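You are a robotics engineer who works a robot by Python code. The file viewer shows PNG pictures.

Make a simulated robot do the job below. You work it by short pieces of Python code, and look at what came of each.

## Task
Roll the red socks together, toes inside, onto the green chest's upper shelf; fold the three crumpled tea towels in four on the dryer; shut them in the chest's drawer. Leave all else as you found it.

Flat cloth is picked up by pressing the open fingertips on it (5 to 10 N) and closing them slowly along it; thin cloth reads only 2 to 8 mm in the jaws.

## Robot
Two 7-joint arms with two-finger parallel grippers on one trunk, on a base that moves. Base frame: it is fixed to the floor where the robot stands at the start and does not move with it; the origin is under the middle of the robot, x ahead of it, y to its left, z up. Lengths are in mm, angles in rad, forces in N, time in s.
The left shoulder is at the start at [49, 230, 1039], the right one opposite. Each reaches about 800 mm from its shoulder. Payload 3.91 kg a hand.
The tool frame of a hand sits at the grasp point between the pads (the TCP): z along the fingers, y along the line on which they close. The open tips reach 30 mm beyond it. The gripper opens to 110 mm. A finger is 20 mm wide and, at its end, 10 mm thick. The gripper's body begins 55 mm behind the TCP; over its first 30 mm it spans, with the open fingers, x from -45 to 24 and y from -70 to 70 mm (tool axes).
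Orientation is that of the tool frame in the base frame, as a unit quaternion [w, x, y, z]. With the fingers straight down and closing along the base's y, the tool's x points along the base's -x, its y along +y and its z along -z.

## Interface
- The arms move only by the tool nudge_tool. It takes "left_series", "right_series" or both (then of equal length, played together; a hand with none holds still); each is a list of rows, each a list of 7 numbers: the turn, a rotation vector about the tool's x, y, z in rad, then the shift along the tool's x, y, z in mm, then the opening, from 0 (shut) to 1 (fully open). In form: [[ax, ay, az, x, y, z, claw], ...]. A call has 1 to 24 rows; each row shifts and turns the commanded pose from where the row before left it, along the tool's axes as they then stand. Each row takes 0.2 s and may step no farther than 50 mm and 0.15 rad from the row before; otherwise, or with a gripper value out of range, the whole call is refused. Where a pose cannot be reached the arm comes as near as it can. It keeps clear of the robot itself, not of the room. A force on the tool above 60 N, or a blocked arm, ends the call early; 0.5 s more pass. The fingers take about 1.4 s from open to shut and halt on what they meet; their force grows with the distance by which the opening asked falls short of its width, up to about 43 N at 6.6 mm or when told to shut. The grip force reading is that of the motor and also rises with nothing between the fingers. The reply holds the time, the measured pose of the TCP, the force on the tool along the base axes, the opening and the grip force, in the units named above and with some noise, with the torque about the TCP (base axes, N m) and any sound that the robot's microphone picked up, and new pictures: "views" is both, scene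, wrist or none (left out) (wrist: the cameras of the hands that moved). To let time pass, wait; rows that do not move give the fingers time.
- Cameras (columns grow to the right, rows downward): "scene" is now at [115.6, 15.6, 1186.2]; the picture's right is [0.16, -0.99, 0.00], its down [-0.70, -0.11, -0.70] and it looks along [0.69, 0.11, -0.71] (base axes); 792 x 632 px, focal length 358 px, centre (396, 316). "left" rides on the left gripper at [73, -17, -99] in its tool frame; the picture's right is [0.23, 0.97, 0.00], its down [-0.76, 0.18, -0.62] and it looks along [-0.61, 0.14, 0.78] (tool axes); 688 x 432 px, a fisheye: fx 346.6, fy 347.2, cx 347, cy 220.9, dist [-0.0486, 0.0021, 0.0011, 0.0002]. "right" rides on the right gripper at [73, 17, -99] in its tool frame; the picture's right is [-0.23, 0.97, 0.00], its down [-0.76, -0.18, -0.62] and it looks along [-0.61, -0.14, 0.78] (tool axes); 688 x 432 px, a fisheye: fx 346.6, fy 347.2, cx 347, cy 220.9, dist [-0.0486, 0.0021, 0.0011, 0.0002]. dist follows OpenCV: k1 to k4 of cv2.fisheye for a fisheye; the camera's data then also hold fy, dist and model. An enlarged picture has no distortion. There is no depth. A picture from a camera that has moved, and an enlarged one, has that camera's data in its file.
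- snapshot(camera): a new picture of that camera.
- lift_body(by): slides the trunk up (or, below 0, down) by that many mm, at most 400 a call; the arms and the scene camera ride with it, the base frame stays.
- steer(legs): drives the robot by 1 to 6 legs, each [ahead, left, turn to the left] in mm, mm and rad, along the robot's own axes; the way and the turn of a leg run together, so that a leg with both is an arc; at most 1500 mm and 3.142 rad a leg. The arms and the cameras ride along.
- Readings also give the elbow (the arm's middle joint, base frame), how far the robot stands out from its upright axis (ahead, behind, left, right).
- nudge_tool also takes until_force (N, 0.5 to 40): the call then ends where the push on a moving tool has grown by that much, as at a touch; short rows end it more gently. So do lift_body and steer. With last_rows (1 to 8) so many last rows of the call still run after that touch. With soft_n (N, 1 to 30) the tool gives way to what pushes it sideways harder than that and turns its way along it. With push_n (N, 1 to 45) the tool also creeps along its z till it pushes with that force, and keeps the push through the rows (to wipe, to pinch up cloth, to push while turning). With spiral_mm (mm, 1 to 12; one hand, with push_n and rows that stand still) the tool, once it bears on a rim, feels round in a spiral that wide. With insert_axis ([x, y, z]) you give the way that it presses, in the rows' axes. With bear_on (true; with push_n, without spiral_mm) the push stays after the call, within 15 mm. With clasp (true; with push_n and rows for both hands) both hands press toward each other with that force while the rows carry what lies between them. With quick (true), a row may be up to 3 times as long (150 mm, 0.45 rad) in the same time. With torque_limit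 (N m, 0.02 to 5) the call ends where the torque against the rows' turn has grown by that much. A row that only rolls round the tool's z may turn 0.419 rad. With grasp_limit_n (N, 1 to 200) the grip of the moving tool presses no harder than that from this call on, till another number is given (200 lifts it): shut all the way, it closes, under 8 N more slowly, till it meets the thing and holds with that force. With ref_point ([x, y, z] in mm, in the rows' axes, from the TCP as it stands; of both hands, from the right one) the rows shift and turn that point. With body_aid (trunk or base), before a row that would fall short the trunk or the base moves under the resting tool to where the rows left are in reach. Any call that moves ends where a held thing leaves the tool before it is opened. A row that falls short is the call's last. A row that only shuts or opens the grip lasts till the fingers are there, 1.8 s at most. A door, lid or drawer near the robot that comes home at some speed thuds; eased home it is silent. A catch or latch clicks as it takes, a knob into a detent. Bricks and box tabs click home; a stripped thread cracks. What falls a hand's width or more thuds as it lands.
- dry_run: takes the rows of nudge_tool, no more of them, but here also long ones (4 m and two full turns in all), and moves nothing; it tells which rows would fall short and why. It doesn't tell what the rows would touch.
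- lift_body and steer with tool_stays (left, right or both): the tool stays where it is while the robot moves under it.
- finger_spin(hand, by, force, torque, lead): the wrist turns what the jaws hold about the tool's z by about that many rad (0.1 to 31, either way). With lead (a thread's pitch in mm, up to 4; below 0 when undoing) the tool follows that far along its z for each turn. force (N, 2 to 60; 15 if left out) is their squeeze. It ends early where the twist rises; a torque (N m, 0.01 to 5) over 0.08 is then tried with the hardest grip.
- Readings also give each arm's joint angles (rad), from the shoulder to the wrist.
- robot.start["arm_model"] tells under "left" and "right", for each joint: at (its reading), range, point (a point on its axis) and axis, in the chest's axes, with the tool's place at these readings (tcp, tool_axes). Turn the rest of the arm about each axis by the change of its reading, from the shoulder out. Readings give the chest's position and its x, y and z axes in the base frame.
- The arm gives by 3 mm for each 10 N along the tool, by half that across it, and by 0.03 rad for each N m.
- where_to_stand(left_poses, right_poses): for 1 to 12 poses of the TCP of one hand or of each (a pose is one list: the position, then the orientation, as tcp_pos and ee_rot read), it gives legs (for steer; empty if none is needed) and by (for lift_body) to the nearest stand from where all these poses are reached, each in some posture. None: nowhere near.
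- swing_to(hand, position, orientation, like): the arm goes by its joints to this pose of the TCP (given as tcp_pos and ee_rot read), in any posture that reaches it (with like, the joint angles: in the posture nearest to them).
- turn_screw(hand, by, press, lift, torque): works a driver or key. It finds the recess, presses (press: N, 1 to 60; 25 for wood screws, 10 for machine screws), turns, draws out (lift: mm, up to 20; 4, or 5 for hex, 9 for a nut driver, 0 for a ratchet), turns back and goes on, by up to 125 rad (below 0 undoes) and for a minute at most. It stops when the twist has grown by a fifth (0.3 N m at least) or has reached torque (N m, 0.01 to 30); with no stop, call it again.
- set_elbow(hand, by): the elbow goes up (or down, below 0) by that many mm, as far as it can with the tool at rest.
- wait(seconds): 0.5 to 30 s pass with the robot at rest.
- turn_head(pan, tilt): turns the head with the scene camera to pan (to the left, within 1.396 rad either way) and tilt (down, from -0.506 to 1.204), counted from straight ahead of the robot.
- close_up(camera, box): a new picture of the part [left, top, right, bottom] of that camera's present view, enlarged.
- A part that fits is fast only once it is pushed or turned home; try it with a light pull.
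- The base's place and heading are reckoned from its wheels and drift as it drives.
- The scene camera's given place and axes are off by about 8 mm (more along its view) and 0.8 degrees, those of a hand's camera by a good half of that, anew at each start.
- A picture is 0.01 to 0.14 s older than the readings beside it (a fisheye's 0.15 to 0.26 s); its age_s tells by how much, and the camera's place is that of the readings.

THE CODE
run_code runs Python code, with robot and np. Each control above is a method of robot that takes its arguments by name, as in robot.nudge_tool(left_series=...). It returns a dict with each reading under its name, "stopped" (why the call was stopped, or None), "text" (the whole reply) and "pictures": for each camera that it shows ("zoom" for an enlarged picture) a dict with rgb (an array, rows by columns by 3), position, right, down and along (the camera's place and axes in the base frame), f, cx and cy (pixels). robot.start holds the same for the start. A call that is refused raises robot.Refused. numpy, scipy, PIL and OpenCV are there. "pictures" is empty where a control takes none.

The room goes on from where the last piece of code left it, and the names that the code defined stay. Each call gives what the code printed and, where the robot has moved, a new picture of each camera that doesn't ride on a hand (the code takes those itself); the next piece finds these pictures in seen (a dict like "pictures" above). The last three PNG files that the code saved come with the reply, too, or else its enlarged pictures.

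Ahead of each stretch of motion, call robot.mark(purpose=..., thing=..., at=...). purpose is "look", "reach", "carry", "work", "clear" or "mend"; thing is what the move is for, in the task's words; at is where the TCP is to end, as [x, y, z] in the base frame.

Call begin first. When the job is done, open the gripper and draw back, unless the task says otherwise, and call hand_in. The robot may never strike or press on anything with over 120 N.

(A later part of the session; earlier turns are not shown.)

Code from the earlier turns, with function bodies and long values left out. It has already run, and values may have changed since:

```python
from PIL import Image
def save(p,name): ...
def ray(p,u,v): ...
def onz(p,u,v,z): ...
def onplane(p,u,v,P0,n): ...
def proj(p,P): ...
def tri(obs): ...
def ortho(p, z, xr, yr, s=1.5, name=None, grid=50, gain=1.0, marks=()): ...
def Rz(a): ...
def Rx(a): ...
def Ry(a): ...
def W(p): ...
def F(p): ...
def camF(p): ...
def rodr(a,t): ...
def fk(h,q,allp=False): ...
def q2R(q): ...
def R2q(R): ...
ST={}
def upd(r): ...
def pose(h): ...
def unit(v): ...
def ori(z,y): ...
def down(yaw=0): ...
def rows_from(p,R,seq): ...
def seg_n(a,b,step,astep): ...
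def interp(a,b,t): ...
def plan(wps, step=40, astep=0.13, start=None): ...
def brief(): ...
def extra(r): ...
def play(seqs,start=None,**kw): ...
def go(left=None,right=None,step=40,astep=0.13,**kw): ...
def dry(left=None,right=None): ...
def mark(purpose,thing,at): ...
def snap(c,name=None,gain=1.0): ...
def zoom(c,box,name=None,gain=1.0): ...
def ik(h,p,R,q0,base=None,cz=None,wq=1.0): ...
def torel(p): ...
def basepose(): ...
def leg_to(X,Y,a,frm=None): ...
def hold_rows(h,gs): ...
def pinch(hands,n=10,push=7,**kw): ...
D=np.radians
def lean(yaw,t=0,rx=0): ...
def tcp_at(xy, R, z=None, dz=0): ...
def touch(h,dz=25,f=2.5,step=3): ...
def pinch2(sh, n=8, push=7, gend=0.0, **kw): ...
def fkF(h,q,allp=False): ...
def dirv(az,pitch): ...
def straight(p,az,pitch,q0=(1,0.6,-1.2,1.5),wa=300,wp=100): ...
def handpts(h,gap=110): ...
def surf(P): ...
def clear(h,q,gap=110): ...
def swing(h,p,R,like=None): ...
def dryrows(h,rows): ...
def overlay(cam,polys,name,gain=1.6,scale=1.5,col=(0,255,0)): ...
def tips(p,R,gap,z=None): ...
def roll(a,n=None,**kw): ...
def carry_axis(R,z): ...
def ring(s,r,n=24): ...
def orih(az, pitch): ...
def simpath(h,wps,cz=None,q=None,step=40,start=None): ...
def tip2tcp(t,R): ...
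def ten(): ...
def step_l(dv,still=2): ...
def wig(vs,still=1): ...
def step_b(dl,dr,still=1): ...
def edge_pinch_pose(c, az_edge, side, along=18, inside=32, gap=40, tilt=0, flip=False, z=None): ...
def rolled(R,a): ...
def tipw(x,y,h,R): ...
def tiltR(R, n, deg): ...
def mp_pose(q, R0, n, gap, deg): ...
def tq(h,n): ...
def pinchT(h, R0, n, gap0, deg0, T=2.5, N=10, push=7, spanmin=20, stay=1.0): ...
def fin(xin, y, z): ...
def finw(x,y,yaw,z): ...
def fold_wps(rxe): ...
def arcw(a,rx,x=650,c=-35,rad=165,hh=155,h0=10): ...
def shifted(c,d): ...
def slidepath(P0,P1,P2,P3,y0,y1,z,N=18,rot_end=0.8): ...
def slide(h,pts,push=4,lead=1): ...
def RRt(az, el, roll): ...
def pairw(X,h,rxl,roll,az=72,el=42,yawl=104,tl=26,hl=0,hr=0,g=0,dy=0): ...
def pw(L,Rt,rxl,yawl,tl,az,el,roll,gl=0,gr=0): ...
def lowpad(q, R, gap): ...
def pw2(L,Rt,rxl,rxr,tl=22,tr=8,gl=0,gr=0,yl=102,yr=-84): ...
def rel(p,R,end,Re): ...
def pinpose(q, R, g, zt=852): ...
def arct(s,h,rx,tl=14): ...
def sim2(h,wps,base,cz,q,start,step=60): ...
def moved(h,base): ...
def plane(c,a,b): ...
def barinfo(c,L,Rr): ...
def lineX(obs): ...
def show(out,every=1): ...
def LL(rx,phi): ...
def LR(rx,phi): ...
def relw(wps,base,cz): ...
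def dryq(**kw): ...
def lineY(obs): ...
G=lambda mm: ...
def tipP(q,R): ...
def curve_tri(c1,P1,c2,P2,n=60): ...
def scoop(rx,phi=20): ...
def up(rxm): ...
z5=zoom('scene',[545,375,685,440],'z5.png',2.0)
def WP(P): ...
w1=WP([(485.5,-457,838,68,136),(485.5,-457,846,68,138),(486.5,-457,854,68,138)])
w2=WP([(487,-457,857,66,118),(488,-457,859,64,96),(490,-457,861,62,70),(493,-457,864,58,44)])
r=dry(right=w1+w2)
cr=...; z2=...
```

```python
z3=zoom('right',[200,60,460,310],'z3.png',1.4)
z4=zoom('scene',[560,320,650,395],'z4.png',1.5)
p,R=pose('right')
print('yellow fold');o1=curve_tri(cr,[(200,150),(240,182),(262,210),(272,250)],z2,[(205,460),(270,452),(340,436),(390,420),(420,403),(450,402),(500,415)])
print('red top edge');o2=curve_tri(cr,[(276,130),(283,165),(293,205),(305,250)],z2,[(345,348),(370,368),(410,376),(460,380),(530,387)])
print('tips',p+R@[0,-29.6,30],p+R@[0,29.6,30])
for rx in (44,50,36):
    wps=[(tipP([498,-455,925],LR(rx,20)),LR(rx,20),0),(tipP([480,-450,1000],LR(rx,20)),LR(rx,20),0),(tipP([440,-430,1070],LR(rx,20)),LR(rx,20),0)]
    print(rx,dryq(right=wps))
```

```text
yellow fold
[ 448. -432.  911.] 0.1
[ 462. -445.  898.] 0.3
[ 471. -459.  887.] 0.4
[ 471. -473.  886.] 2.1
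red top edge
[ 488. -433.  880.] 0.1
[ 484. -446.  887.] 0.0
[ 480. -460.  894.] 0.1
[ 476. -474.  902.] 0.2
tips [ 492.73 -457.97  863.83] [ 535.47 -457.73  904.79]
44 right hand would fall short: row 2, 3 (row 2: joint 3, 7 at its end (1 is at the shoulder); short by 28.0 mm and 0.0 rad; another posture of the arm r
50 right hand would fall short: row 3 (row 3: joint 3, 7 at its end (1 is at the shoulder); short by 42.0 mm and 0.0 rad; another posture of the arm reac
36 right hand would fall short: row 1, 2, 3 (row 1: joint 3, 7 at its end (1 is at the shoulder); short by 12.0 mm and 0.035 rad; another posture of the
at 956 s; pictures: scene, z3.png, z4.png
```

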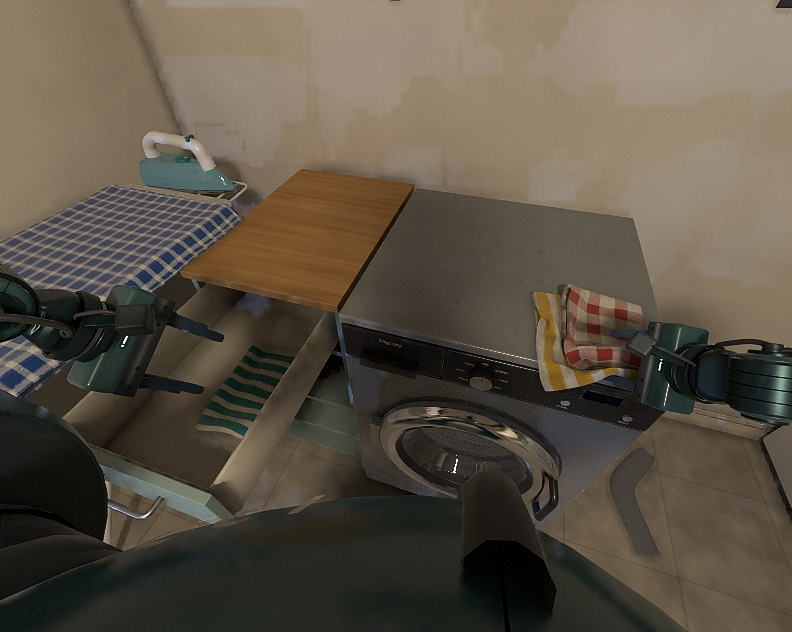

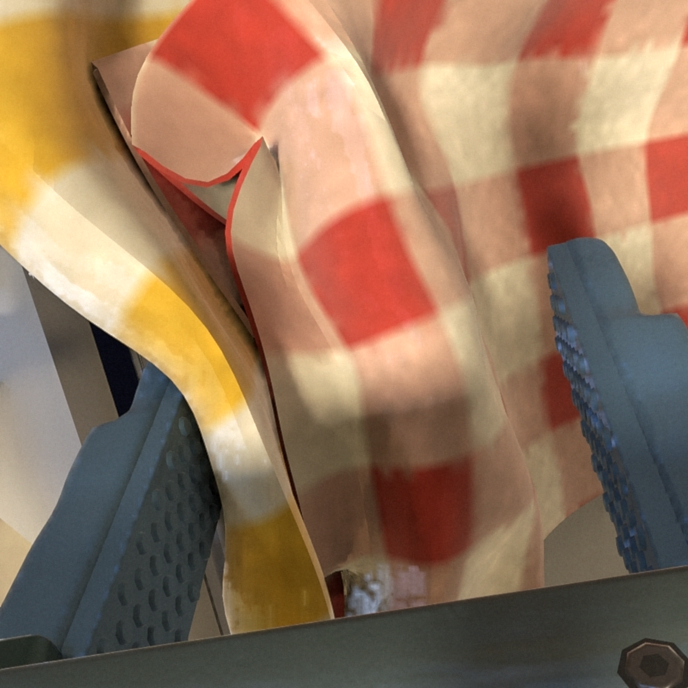

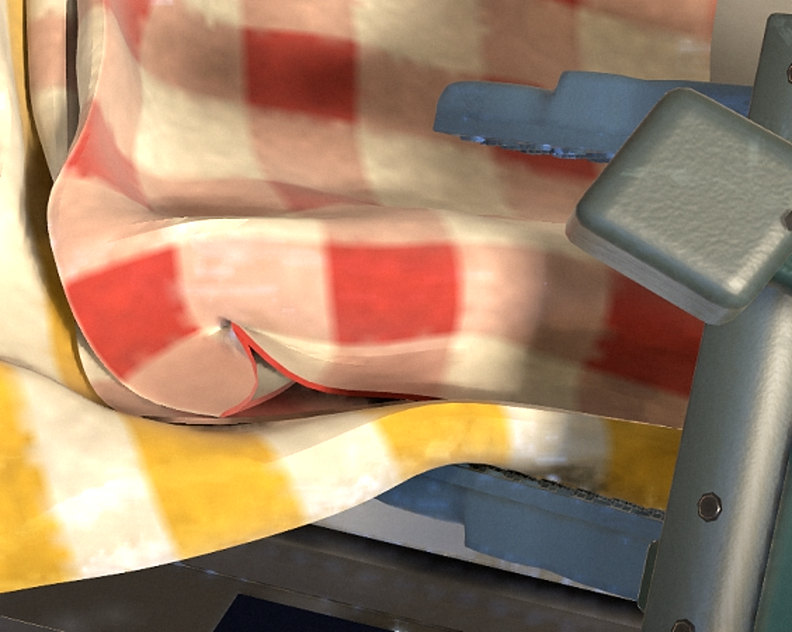

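```python
print(ST['right_elbow'] if 'right_elbow' in ST else [k for k in ST])
b=basepose();p,R=pose('right');qr=np.array(ST['right_joint angles'])
for d1,rx in [(0,55),(0,62),(8,44),(15,44),(10,52),(20,52)]:
    Ra=Rz(D(-d1/3))@LR((44*2+rx)/3,20);Rb=Rz(D(-2*d1/3))@LR((44+2*rx)/3,20);Rc=Rz(D(-d1))@LR(rx,20)
    wps=[(tipP([498,-455,925],Ra),Ra,0),(tipP([480,-450,1000],Rb),Rb,0),(tipP([440,-430,1075],Rc),Rc,0)]
    print(d1,rx,dryq(right=wps))
    out=sim2('right',wps,b,1193,qr,(p,R,0));print('   ',max(o[2] for o in out).round(1),np.round(out[-1][1],2))
```

```text
[15.0, -741.8, 1209.0]
0 55 every row is in reach
    8.3 [ 2.42  1.05 -2.54  2.38  0.54 -0.64 -2.97]
0 62 every row is in reach
    0.0 [ 2.29  1.15 -2.46  2.42  0.34 -0.69 -2.97]
8 44 every row is in reach
    8.9 [ 2.51  0.89 -2.54  2.32  0.92 -0.68 -2.97]
15 44 every row is in reach
    0.0 [ 2.4   0.92 -2.38  2.33  0.96 -0.85 -2.95]
10 52 every row is in reach
    0.0 [ 2.3   1.03 -2.34  2.39  0.7  -0.87 -2.96]
20 52 every row is in reach
    0.0 [ 2.13  0.96 -2.13  2.41  0.7  -1.14 -2.83]
at 956 s; pictures: scene
```

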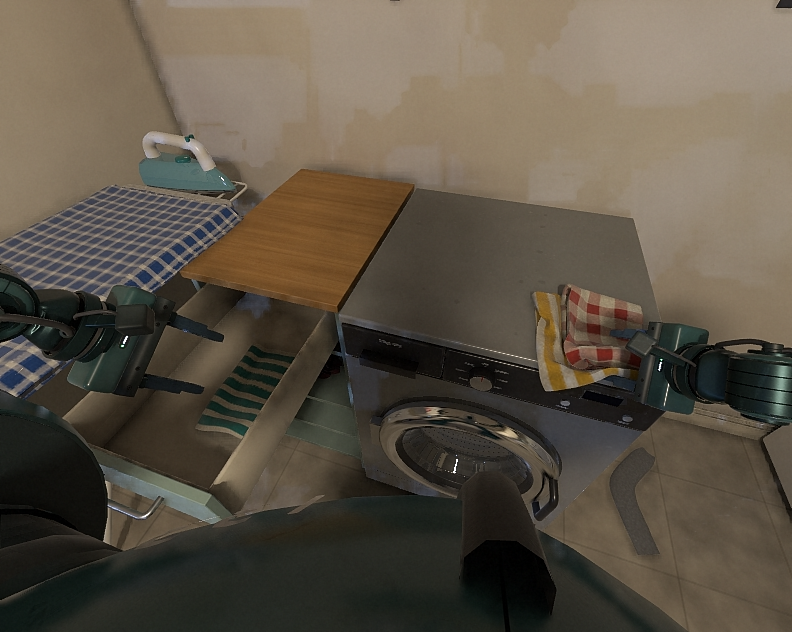

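```python
d1,rx=14,48
Ra=Rz(D(-3))@LR(47,20);Rb=Rz(D(-9))@LR(48,20);Rc=Rz(D(-d1))@LR(rx,20)
lift=[(tipP([498,-455,925],Ra),Ra,0),(tipP([480,-450,1000],Rb),Rb,0),(tipP([440,-430,1075],Rc),Rc,0)]
def laypath(Y):
    return [(tipP([425,Y,1060],LR(44,20)),LR(44,20),0),(tipP([482,Y,925],LR(40,20)),LR(40,20),0),(tipP([400,Y,845],LR(36,20)),LR(36,20),0),(tipP([313,Y,735],LR(28,20)),LR(28,20),0)]
for base in [(0,-225,0.95),(0,-225,1.1),(60,-225,1.1),(60,-225,1.25),(100,-225,1.35)]:
    for cz_ in (1193,1110):
        print(base,cz_,dryq(right=lift+relw(laypath(268),base,cz_))[:120])
print([ (k,ST[k]) for k in ST if 'stand' in k or 'out' in k])
```

```text
(0, -225, 0.95) 1193 every row is in reach
(0, -225, 0.95) 1110 every row is in reach
(0, -225, 1.1) 1193 every row is in reach
(0, -225, 1.1) 1110 every row is in reach
(60, -225, 1.1) 1193 every row is in reach
(60, -225, 1.1) 1110 every row is in reach
(60, -225, 1.25) 1193 every row is in reach
(60, -225, 1.25) 1110 every row is in reach
(100, -225, 1.35) 1193 every row is in reach
(100, -225, 1.35) 1110 every row is in reach
[('stands out', [590.0, 300.0, 530.0, 540.0]), ("left joints allow a turn about the tool's z of", [1.571, -4.538]), ("right joints allow a turn about the tool's z of", [6.283, -0.524]), ('left hand out of reach, approached as far as the arm can', 'row 3 (row 3: joint 2 at its end (1 is at the shoulder); short by 0.0 mm and 0.0 rad)'), ('right hand out of reach, approached as far as the arm can', "row 1 (row 1: the arm would meet the robot's body; short by 74.0 mm and 0.0 rad)")]
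at 956 s; pictures: scene
```

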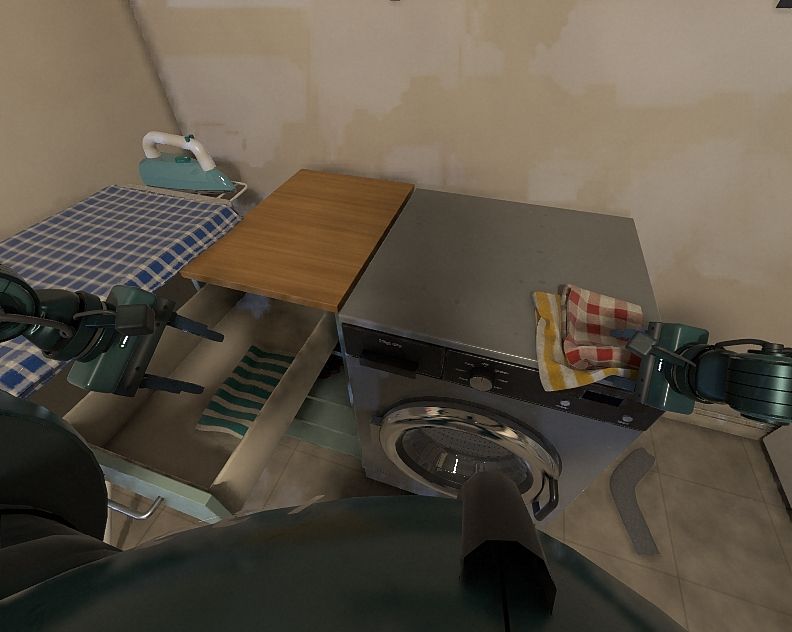

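```python
Rk=LR(53,20)
wps=[(lowpad([493,-457,865],LR(50,20),46),LR(50,20),G(46)),(lowpad([494,-457,866],Rk,32),Rk,G(32)),(lowpad([495,-457,867],Rk,20),Rk,G(12))]
r=dry(right=wps)
go(right=wps,step=8,astep=0.06,grasp_limit_n=200)
hold_rows('right',[0,0])
print('gap',ST['right_finger_gap'],ST['right_grip_force'],F(ST['right_ft_force']))
mark('carry','red and yellow tea towels',tipP([313,268,735],LR(28,20)))
Ra=Rz(D(-3))@LR(52,20)
go(right=[(tipP([500,-456,915],Ra),Ra,0)],step=14)
brief()
cr=snap('right','r.png',1.4)
z2=zoom('scene',[500,240,700,420],'z2.png',1.4)
```

```text
every row is in reach
  > right joints allow a turn about the tool's z of: [6.283, -0.698]
  > stops so far: 2
gap 9.9 3.1 [0.13 1.07 0.4 ]
  > right joints allow a turn about the tool's z of: [6.283, -0.524]
  > stops so far: 2
left p [261.27 104.44 984.4 ] z [0.45, -0.31, -0.84] y [-0.88, 0.0, -0.47] F [ 0.24 -0.14 -0.2 ] gap 60.0 gf 0.1 q [-0.57, 0.79, 0.78, 2.43, -1.8, 1.52, -1.35]
right p [ 477.48 -464.79  931.6 ] z [0.76, 0.3, -0.58] y [0.61, -0.03, 0.79] F [-0.26  0.97  0.3 ] gap 6.7 gf 33.7 q [1.6, 1.03, -2.14, 2.0, 0.15, -0.55, -2.92]
t 958.1 base [ -42.67 -243.56] -0.008 chest z 1192.4 stopped None
at 958 s; pictures: scene, r.png, z2.png
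```

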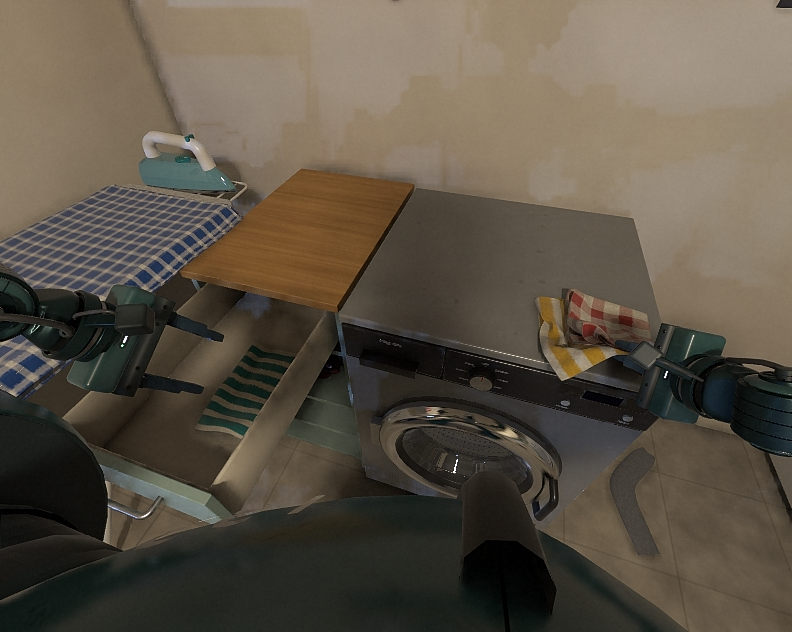

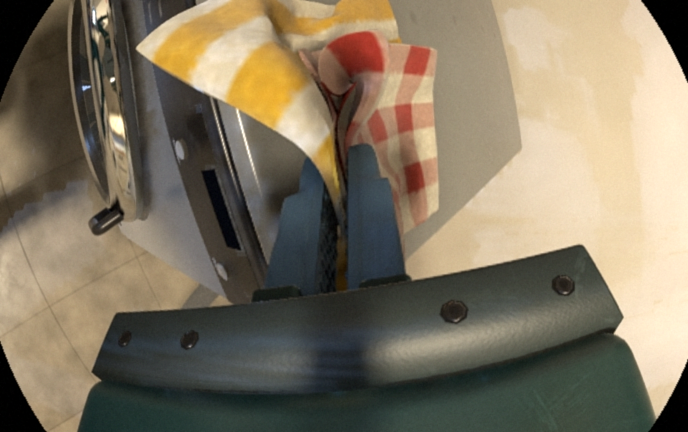

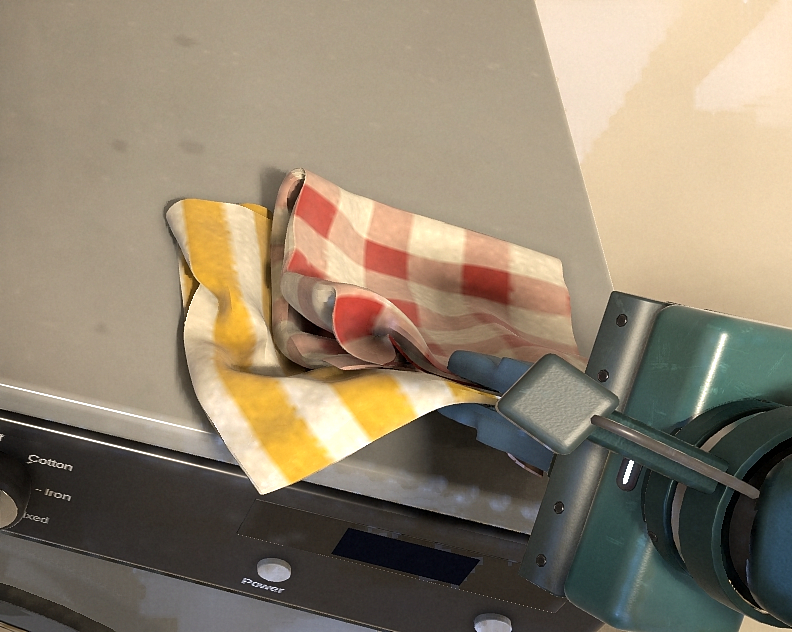

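```python
z3=zoom('right',[260,20,440,250],'z3.png',1.8)
z4=zoom('scene',[555,295,655,385],'z4.png',1.6)
```

```text
at 958 s; pictures: z3.png, z4.png
```

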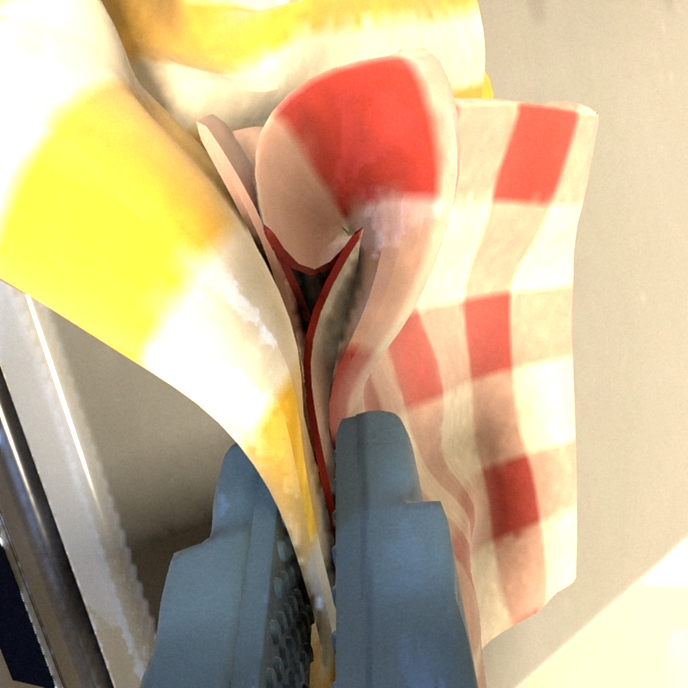

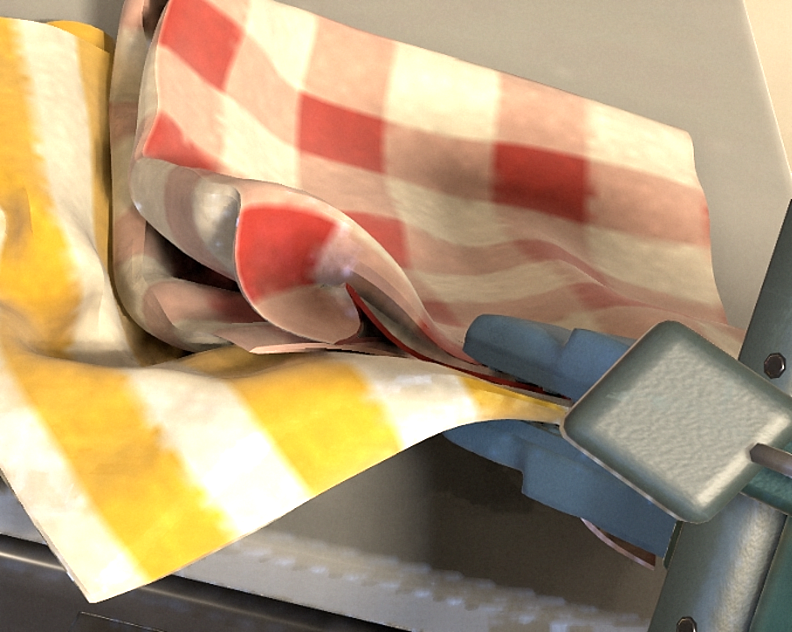

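```python
Rb=Rz(D(-7))@LR(50,20);Rc=Rz(D(-12))@LR(47,20)
wps=[(tipP([500,-452,990],Rb),Rb,0),(tipP([488,-440,1075],Rc),Rc,0)]
r=dry(right=wps)
if r['text'].startswith('every'):
    go(right=wps,step=18)
    brief()
    cr=snap('right','r.png',1.4)
    z2=zoom('scene',[500,170,740,420],'z2.png',1.4)
```

```text
every row is in reach
  > right joints allow a turn about the tool's z of: [6.283, 0.0]
  > stops so far: 2
left p [261.27 104.44 984.5 ] z [0.45, -0.31, -0.84] y [-0.88, 0.0, -0.47] F [0.1  0.03 0.2 ] gap 60.0 gf 0.0 q [-0.57, 0.79, 0.78, 2.43, -1.81, 1.51, -1.35]
right p [ 466.23 -446.79 1094.7 ] z [0.74, 0.19, -0.64] y [0.67, -0.15, 0.73] F [-0.47  0.6  -0.2 ] gap 6.7 gf 33.5 q [2.39, 0.87, -2.46, 2.17, 0.91, -0.68, -3.0]
t 960.9 base [ -42.67 -243.56] -0.008 chest z 1193.3 stopped None
at 961 s; pictures: scene, r.png, z2.png
```

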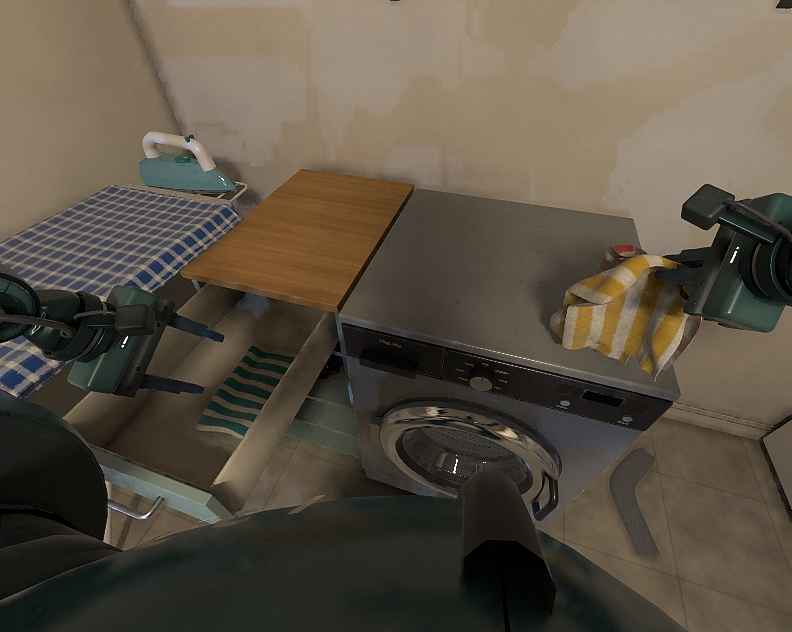

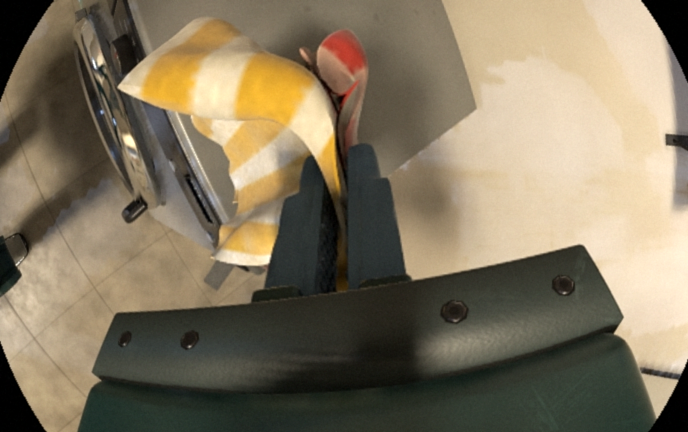

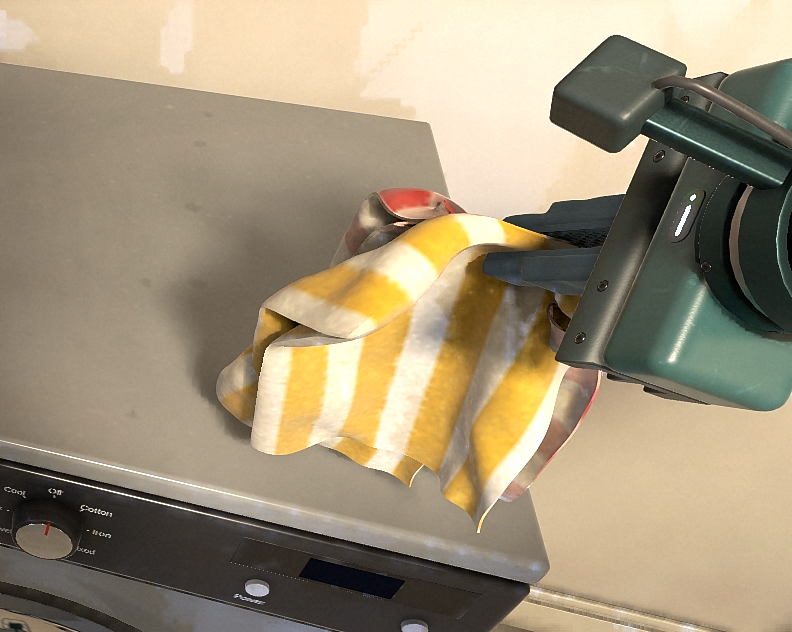

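```python
print('fold corner',tri([(cr,118,87),(z2,350,338)]))
print('bottom -Y',tri([(cr,213,258),(z2,478,532)]))
print('bottom +Y',tri([(cr,193,120),(z2,255,450)]))
print('upper +Y end',[np.round(onz(z2,222,410,z)) for z in(852,870,890)], 'red',[np.round(onz(z2,510,500,z)) for z in(852,870,890)])
z3=zoom('right',[90,0,390,300],'z3.png',1.4)
z4=zoom('scene',[535,230,715,390],'z4.png',1.6)
```

```text
fold corner (array([ 423.32, -363.97, 1055.17]), [2.064246300382822, 2.0642463003827998])
bottom -Y (array([ 450.1 , -489.59,  915.83]), [4.494135906933429, 4.494135906933461])
bottom +Y (array([ 502.86, -382.26,  884.54]), [5.18600169999128, 5.186001699991241])
upper +Y end [array([ 570., -368.,  852.]), array([ 551., -362.,  870.]), array([ 531., -356.,  890.])] red [array([ 541., -549.,  852.]), array([ 524., -537.,  870.]), array([ 505., -524.,  890.])]
at 963 s; pictures: z3.png, z4.png
```

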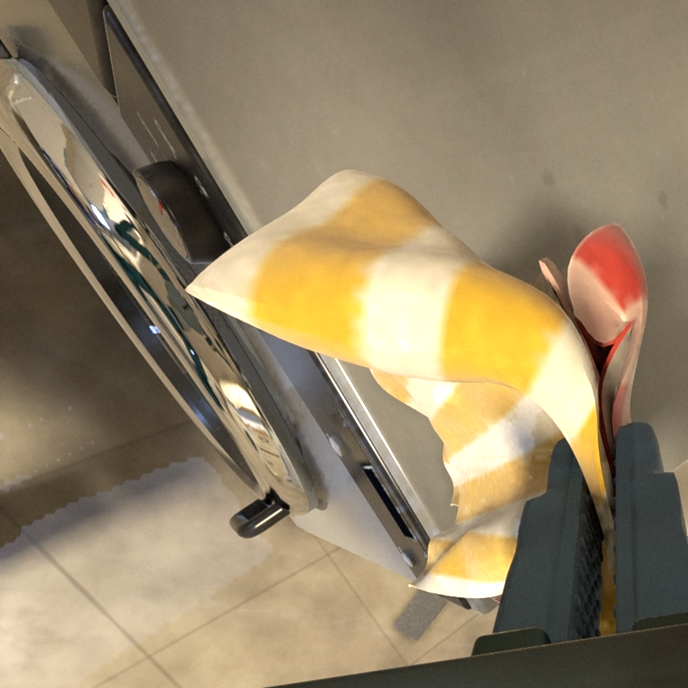

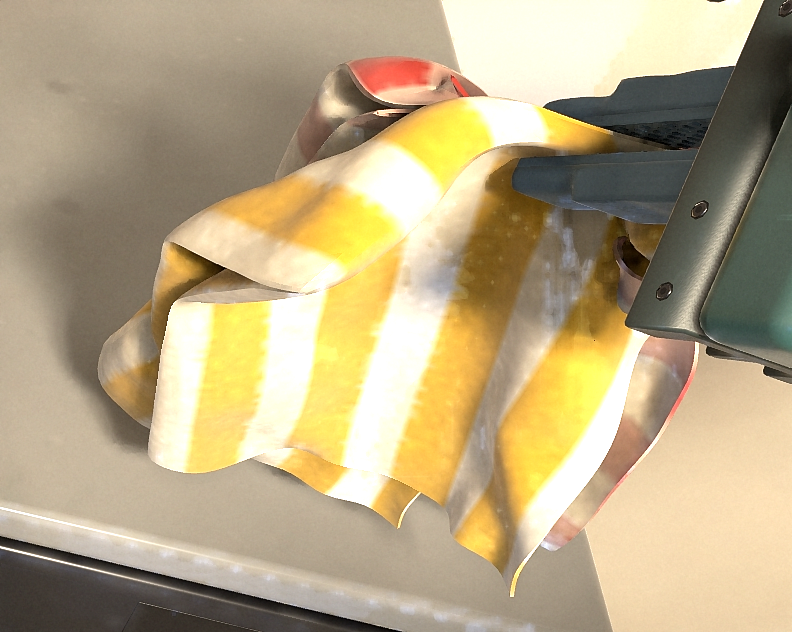

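```python
Rd=Rz(D(-26))@LR(45,20)
w=[(tipP([460,-420,1100],Rd),Rd,0)]
B2=(0,-232,1.08)
print(dryq(right=w+relw(laypath(268),B2,1193)))
print(dryq(right=w+relw(laypath(268),(-43,-244,1.08),1193)))
print(ST['left_elbow'],ST['right_elbow'],F(ST['left_elbow']))
```

```text
every row is in reach
every row is in reach
[-30.0, 228.9, 1010.9] [-28.0, -722.0, 1336.0] [ -88.26  213.32 1010.9 ]
at 963 s; pictures: scene
```

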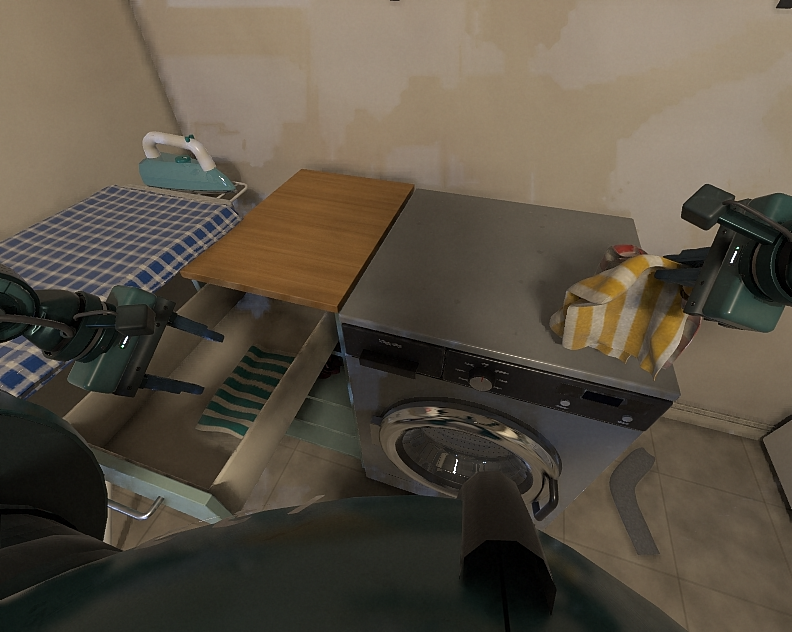

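```python
go(right=w,step=20,astep=0.08)
B2=(-10,-234,1.08)
r=upd(robot.steer(legs=[leg_to(*B2)]));print(r['stopped'])
brief()
Rh=LR(44,20)
wps=[(tipP([425,180,1085],Rz(D(12))@Rh),Rz(D(12))@Rh,0),(tipP([420,262,1040],Rh),Rh,0)]
r=dry(right=wps)
if r['text'].startswith('every') and not ST['stopped']:
    go(right=wps,step=22,astep=0.08)
    brief()
    cr=snap('right','r.png',1.4)
    cs=snap('scene')
```

```text
> right joints allow a turn about the tool's z of: [6.109, -0.349]
  > stops so far: 2
None
left p [-192.33  189.04  984.7 ] z [0.47, 0.27, -0.84] y [-0.38, -0.79, -0.47] F [ 0.12 -0.07  0.1 ] gap 60.0 gf 0.0 q [-0.57, 0.79, 0.78, 2.43, -1.81, 1.51, -1.35]
right p [ 357.62  119.61 1119.4 ] z [0.31, 0.68, -0.66] y [0.55, 0.44, 0.71] F [-1.06 -0.28  0.1 ] gap 6.7 gf 33.6 q [2.43, 0.72, -2.34, 2.25, 1.03, -0.97, -2.71]
t 967.4 base [ -10.53 -233.7 ] 1.112 chest z 1193.7 stopped None
every row is in reach
  > right joints allow a turn about the tool's z of: [6.283, -0.524]
  > stops so far: 2
left p [-192.45  189.11  984.7 ] z [0.47, 0.27, -0.84] y [-0.38, -0.79, -0.47] F [ 0.04  0.22 -0.2 ] gap 60.0 gf 0.0 q [-0.57, 0.79, 0.78, 2.43, -1.81, 1.51, -1.35]
right p [ 400.42  251.91 1060.2 ] z [0.65, 0.34, -0.68] y [0.72, 0.0, 0.7] F [-1.51 -0.92 -0.2 ] gap 6.7 gf 33.5 q [1.97, 0.25, -2.18, 1.45, 1.2, -1.32, -2.47]
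t 970.4 base [ -10.5 -233.8] 1.112 chest z 1193.8 stopped None
at 971 s; pictures: scene, r.png
```

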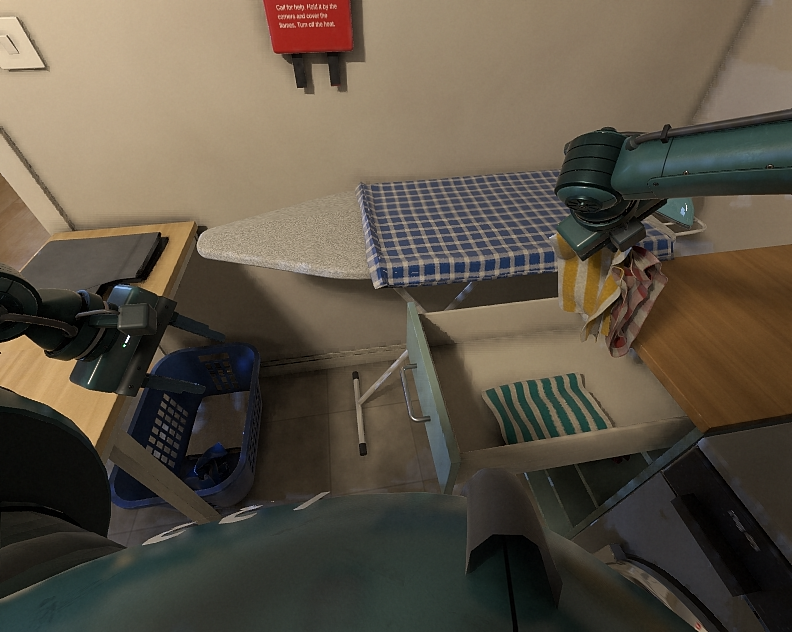

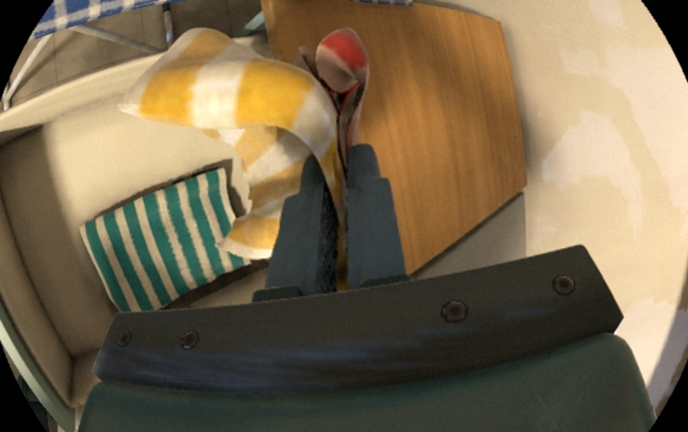

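```python
z2=zoom('scene',[530,210,710,380],'z2.png',1.4)
z1=zoom('scene',[390,270,720,500],'z1.png',1.3)
print('teal far corners scene',[np.round(onz(cs,u,v,714)) for u,v in[(483,391),(583,373)]],'cam',[np.round(onz(cr,u,v,714)) for u,v in[(79,228),(224,168)]])
print('tri',tri([(cs,483,391),(cr,79,228)]),tri([(cs,583,373),(cr,224,168)]))
print('top near corner',tri([(cs,706,430),(cr,411,275)]),onz(cs,706,430,850),onz(cr,411,275,850),onz(cs,632,345,850),onz(cr,280,60,850))
print('far wall top',[np.round(onz(cs,u,v,798)) for u,v in[(421,316),(555,299)]],[np.round(onz(cr,u,v,798)) for u,v in[(0,133),(110,97)]])
print('far floor seam',[np.round(onz(cs,u,v,702)) for u,v in[(455,343),(560,327)]],[np.round(onz(cr,u,v,702)) for u,v in[(43,125)]])
print('front inner top',[np.round(onz(cs,u,v,822)) for u,v in[(414,303),(460,460)]],'bar',[np.round(onz(cs,u,v,750)) for u,v in[(404,368),(410,418)]])
```

```text
teal far corners scene [array([256., 242., 714.]), array([479., 251., 714.])] cam [array([259., 252., 714.]), array([472., 256., 714.])]
tri (array([258.78, 250.08, 702.32]), [1.88108374411532, 1.8810837441152508]) (array([475.97, 253.38, 711.89]), [4.194407564573614, 4.194407564573619])
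top near corner (array([586.08,  65.2 , 834.33]), [47.463622378039844, 47.46362237803999]) [503.79  47.79 850.  ] [637.56  51.86 850.  ] [495.52 211.58 850.  ] [512.66 357.28 850.  ]
far wall top [array([155., 390., 798.]), array([459., 395., 798.])] [array([207., 383., 798.]), array([341., 372., 798.])]
far floor seam [array([238., 383., 702.]), array([502., 391., 702.])] [array([243., 392., 702.])]
front inner top [array([142., 407., 822.]), array([144.,  73., 822.])] bar [array([102., 298., 750.]), array([ 94., 188., 750.])]
at 972 s; pictures: z2.png, z1.png
```

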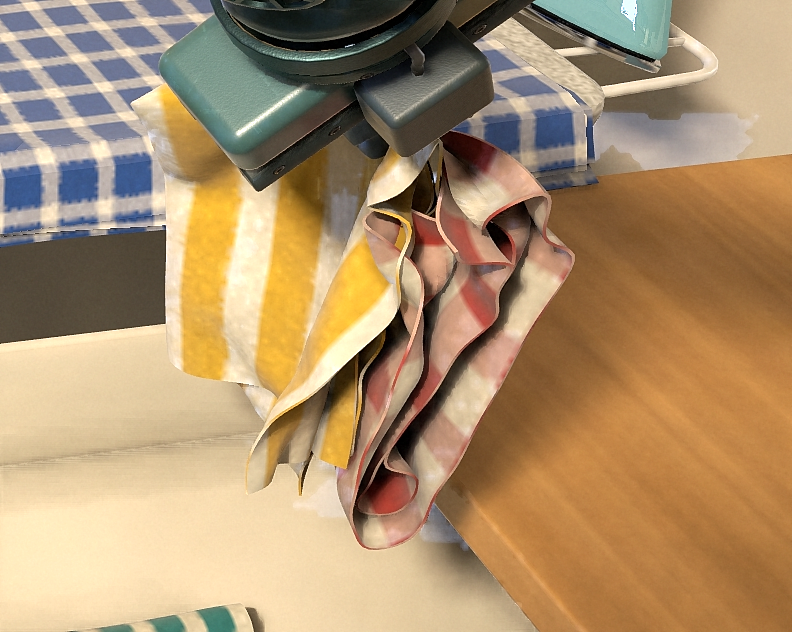

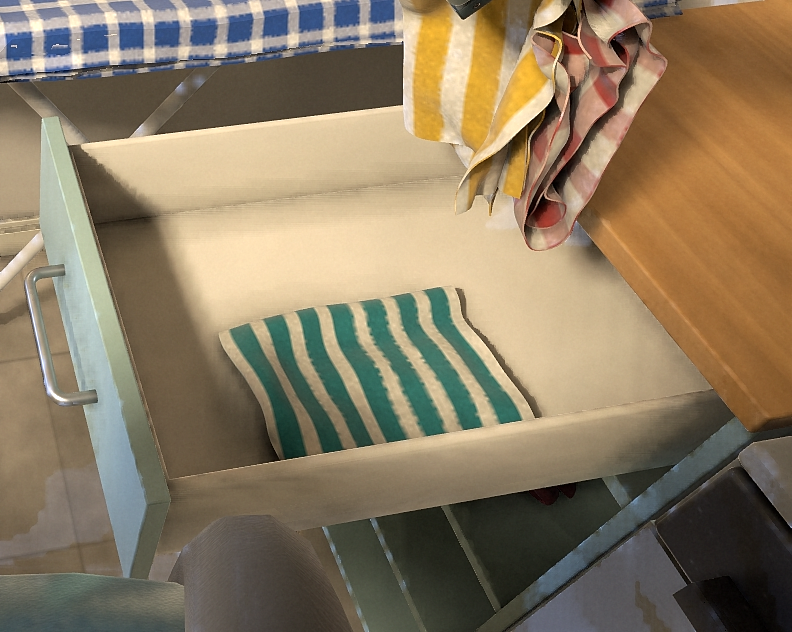

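```python
Image.fromarray(np.clip(cr['rgb']*1.3,0,255).astype(np.uint8)).resize((1376,864),Image.BICUBIC).save('r.png')
print('front floor seam cam',[np.round(onz(cr,u,v,702)) for u,v in[(2,205),(35,290),(72,355)]])
print('front top cam',[np.round(onz(cr,u,v,800)) for u,v in[(3,310),(40,375),(72,408)]])
print('z1 front top',[np.round(onz(z1,u,v,800)) for u,v in[(80,147),(168,478)]],[np.round(onz(z1,u,v,822)) for u,v in[(57,117),(170,502)]])
print('top edge cam',[np.round(onz(cr,u,v,850)) for u,v in[(268,5),(278,50)]],[np.round(onz(cr,u,v,825)) for u,v in[(262,5),(272,50)]])
print('yel bottom corner',tri([(cr,218,244),(z2,250,492)]))
for Y in (190,210,230): print(Y,[np.round(onplane(z2,u,v,[0,Y,0],[0,1,0])).tolist() for u,v in[(250,492),(345,467),(375,548),(440,480),(575,260)]])
print('yel +Y bottom',tri([(cr,198,128),(z2,172,365)]), 'fold corner',tri([(cr,118,107),(z2,132,102)]))
```

```text
front floor seam cam [array([154., 321., 702.]), array([158., 204., 702.]), array([162., 102., 702.])]
front top cam [array([142., 219., 800.]), array([142., 137., 800.]), array([153.,  84., 800.])]
z1 front top [array([160., 392., 800.]), array([153.,  92., 800.])] [array([142., 410., 822.]), array([144.,  69., 822.])]
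top edge cam [array([512., 423., 850.]), array([513., 369., 850.])] [array([520., 435., 825.]), array([520., 376., 825.])]
yel bottom corner (array([391.15, 210.93, 877.6 ]), [3.799246376713737, 3.799246376713759])
190 [[363.0, 190.0, 908.0], [403.0, 190.0, 917.0], [447.0, 190.0, 852.0], [456.0, 190.0, 898.0], [445.0, 190.0, 1024.0]]
210 [[385.0, 210.0, 880.0], [427.0, 210.0, 890.0], [474.0, 210.0, 821.0], [484.0, 210.0, 870.0], [472.0, 210.0, 1004.0]]
230 [[407.0, 230.0, 852.0], [452.0, 230.0, 862.0], [502.0, 230.0, 789.0], [512.0, 230.0, 842.0], [500.0, 230.0, 984.0]]
yel +Y bottom (array([408.08, 308.93, 860.02]), [2.9507818835983453, 2.950781883598534]) fold corner (array([ 335.48,  315.62, 1021.16]), [1.8235113685424431, 1.8235113685424233])
at 972 s; pictures: r.png
```

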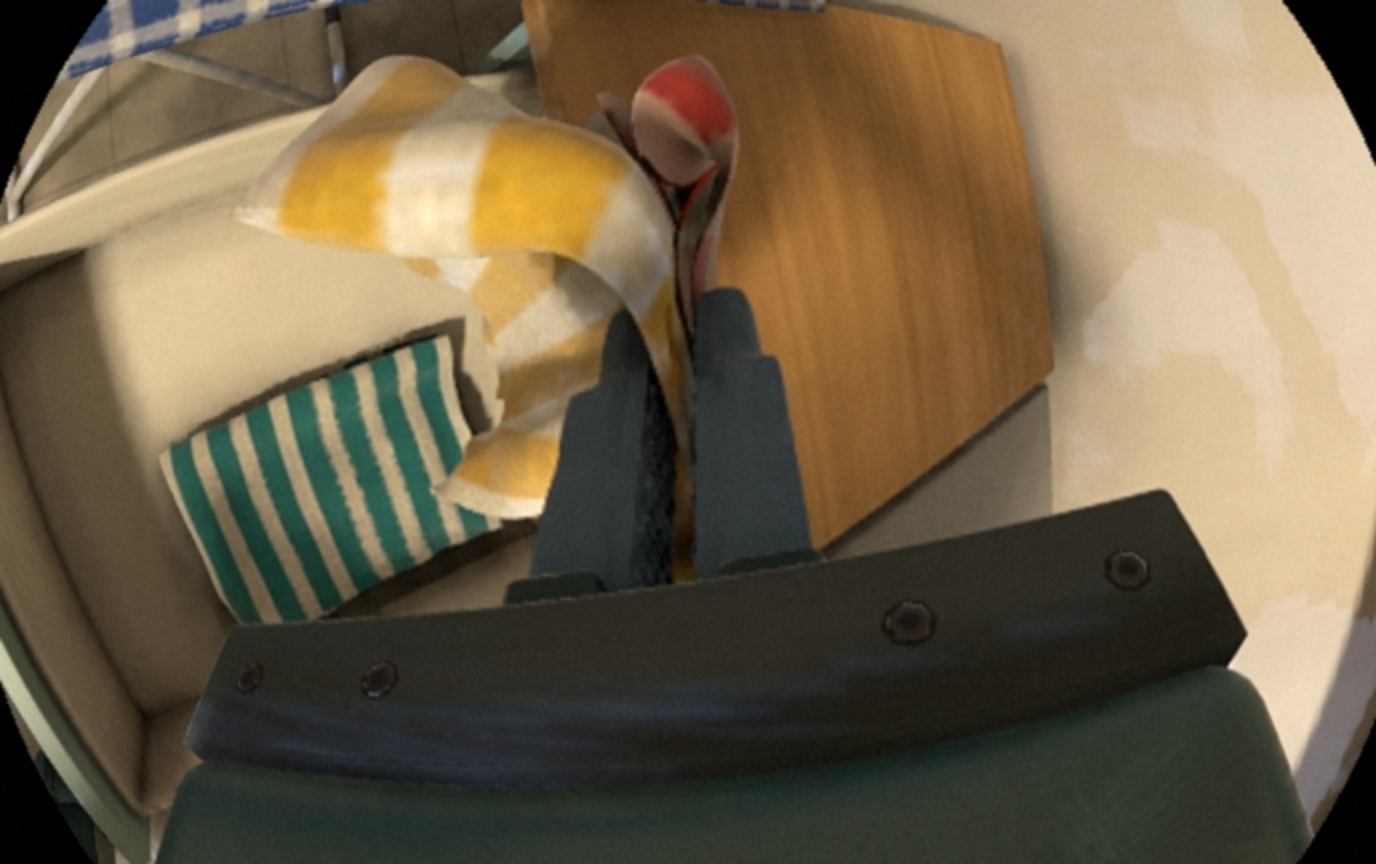

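```python
def T(x,y,z,rx,g=0): 
    R_=LR(rx,20);return (tipP([x,y,z],R_),R_,g)
wps=[T(440,266,985,44),T(462,268,935,44),T(468,268,900,44),T(458,268,886,44),T(432,268,870,43),T(402,268,848,42)]
rest=[T(362,268,817,38),T(326,268,785,33),T(304,268,755,28),T(300,268,728,27)]
r=dry(right=wps+rest)
for p_,R_,g_ in wps[2:3]+rest:
    H=handpts('right',60)@R_.T+p_;print(np.round(H[H[:,0].argmin()]),np.round(H[H[:,1].argmax()]),np.round(H[H[:,0].argmax()]))
if r['text'].startswith('every'):
    go(right=wps,step=15)
    brief()
    cr=snap('right','r.png',1.3)
    z2=zoom('scene',[470,260,680,450],'z2.png',1.4)
```

```text
every row is in reach
[319. 243. 951.] [ 353.  319. 1019.] [499. 259. 925.]
[219. 243. 883.] [260. 319. 947.] [396. 259. 839.]
[189. 243. 863.] [236. 319. 924.] [361. 259. 804.]
[175. 243. 845.] [226. 319. 901.] [341. 259. 771.]
[172. 243. 820.] [225. 319. 876.] [337. 259. 743.]
  > right joints allow a turn about the tool's z of: [6.283, -0.873]
  > stops so far: 2
left p [-192.45  189.11  984.7 ] z [0.47, 0.27, -0.84] y [-0.38, -0.79, -0.47] F [ 0.12 -0.07  0.1 ] gap 60.0 gf 0.0 q [-0.57, 0.79, 0.78, 2.43, -1.81, 1.51, -1.35]
right p [383.01 258.53 869.4 ] z [0.63, 0.34, -0.7] y [0.74, -0.0, 0.67] F [-1.27 -0.65  0.1 ] gap 6.7 gf 33.4 q [1.51, 0.15, -2.17, 1.21, 0.88, -1.22, -2.3]
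t 976.3 base [ -10.53 -233.7 ] 1.112 chest z 1193.8 stopped None
at 977 s; pictures: scene, r.png, z2.png
```

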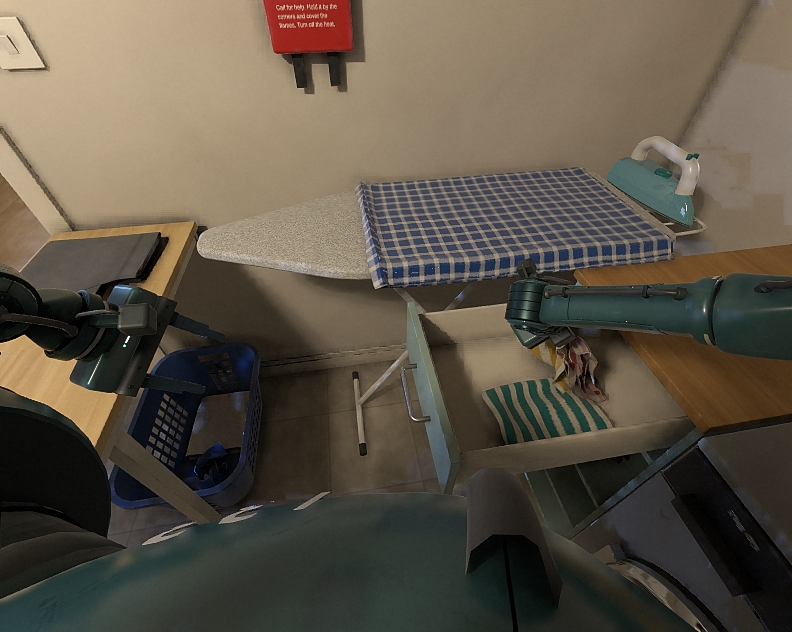

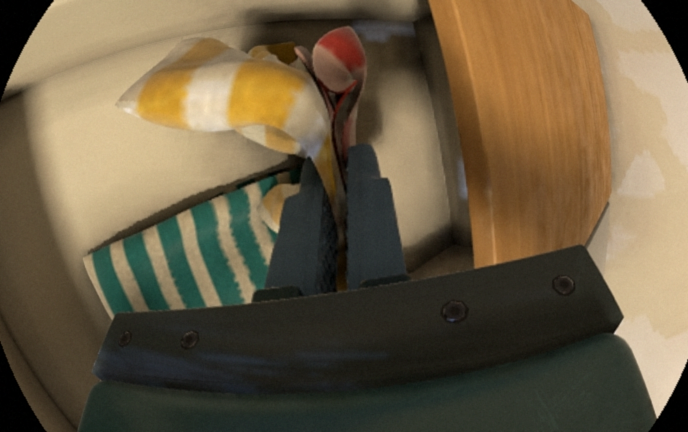

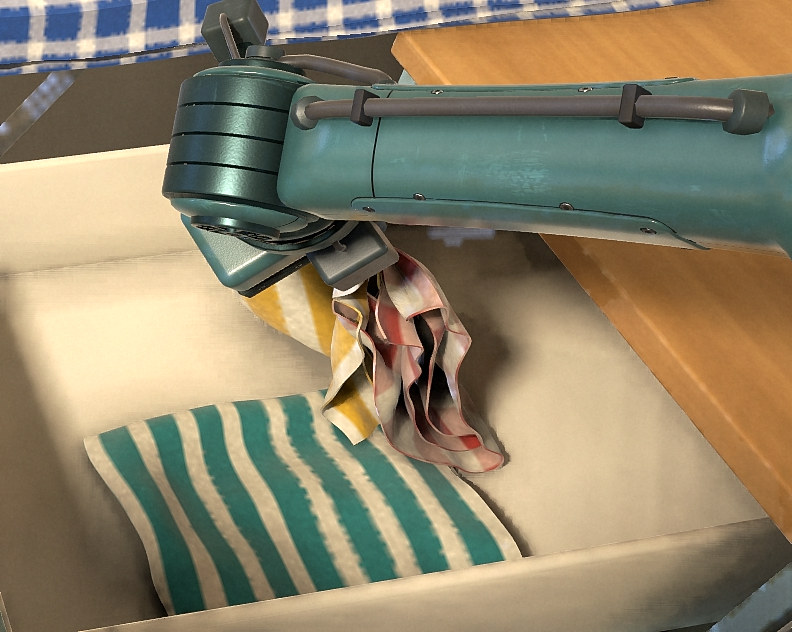

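```python
for zz in (705,716,730): print(zz,[np.round(onz(z2,u,v,zz)).tolist() for u,v in[(355,443),(323,410),(380,425),(503,465),(440,465)]])
print(tri([(cr,262,208),(z2,323,410)]))
z3=zoom('scene',[530,325,620,415],'z3.png',1.4)
z4=zoom('right',[100,10,400,270],'z4.png',1.4)
```

```text
705 [[418.0, 216.0, 705.0], [410.0, 242.0, 705.0], [440.0, 226.0, 705.0], [500.0, 188.0, 705.0], [462.0, 194.0, 705.0]]
716 [[412.0, 210.0, 716.0], [403.0, 236.0, 716.0], [433.0, 220.0, 716.0], [491.0, 182.0, 716.0], [454.0, 188.0, 716.0]]
730 [[403.0, 203.0, 730.0], [395.0, 228.0, 730.0], [423.0, 212.0, 730.0], [481.0, 175.0, 730.0], [445.0, 181.0, 730.0]]
(array([407.99, 237.84, 712.01]), [1.9889707600698046, 1.988970760069784])
at 977 s; pictures: z3.png, z4.png
```

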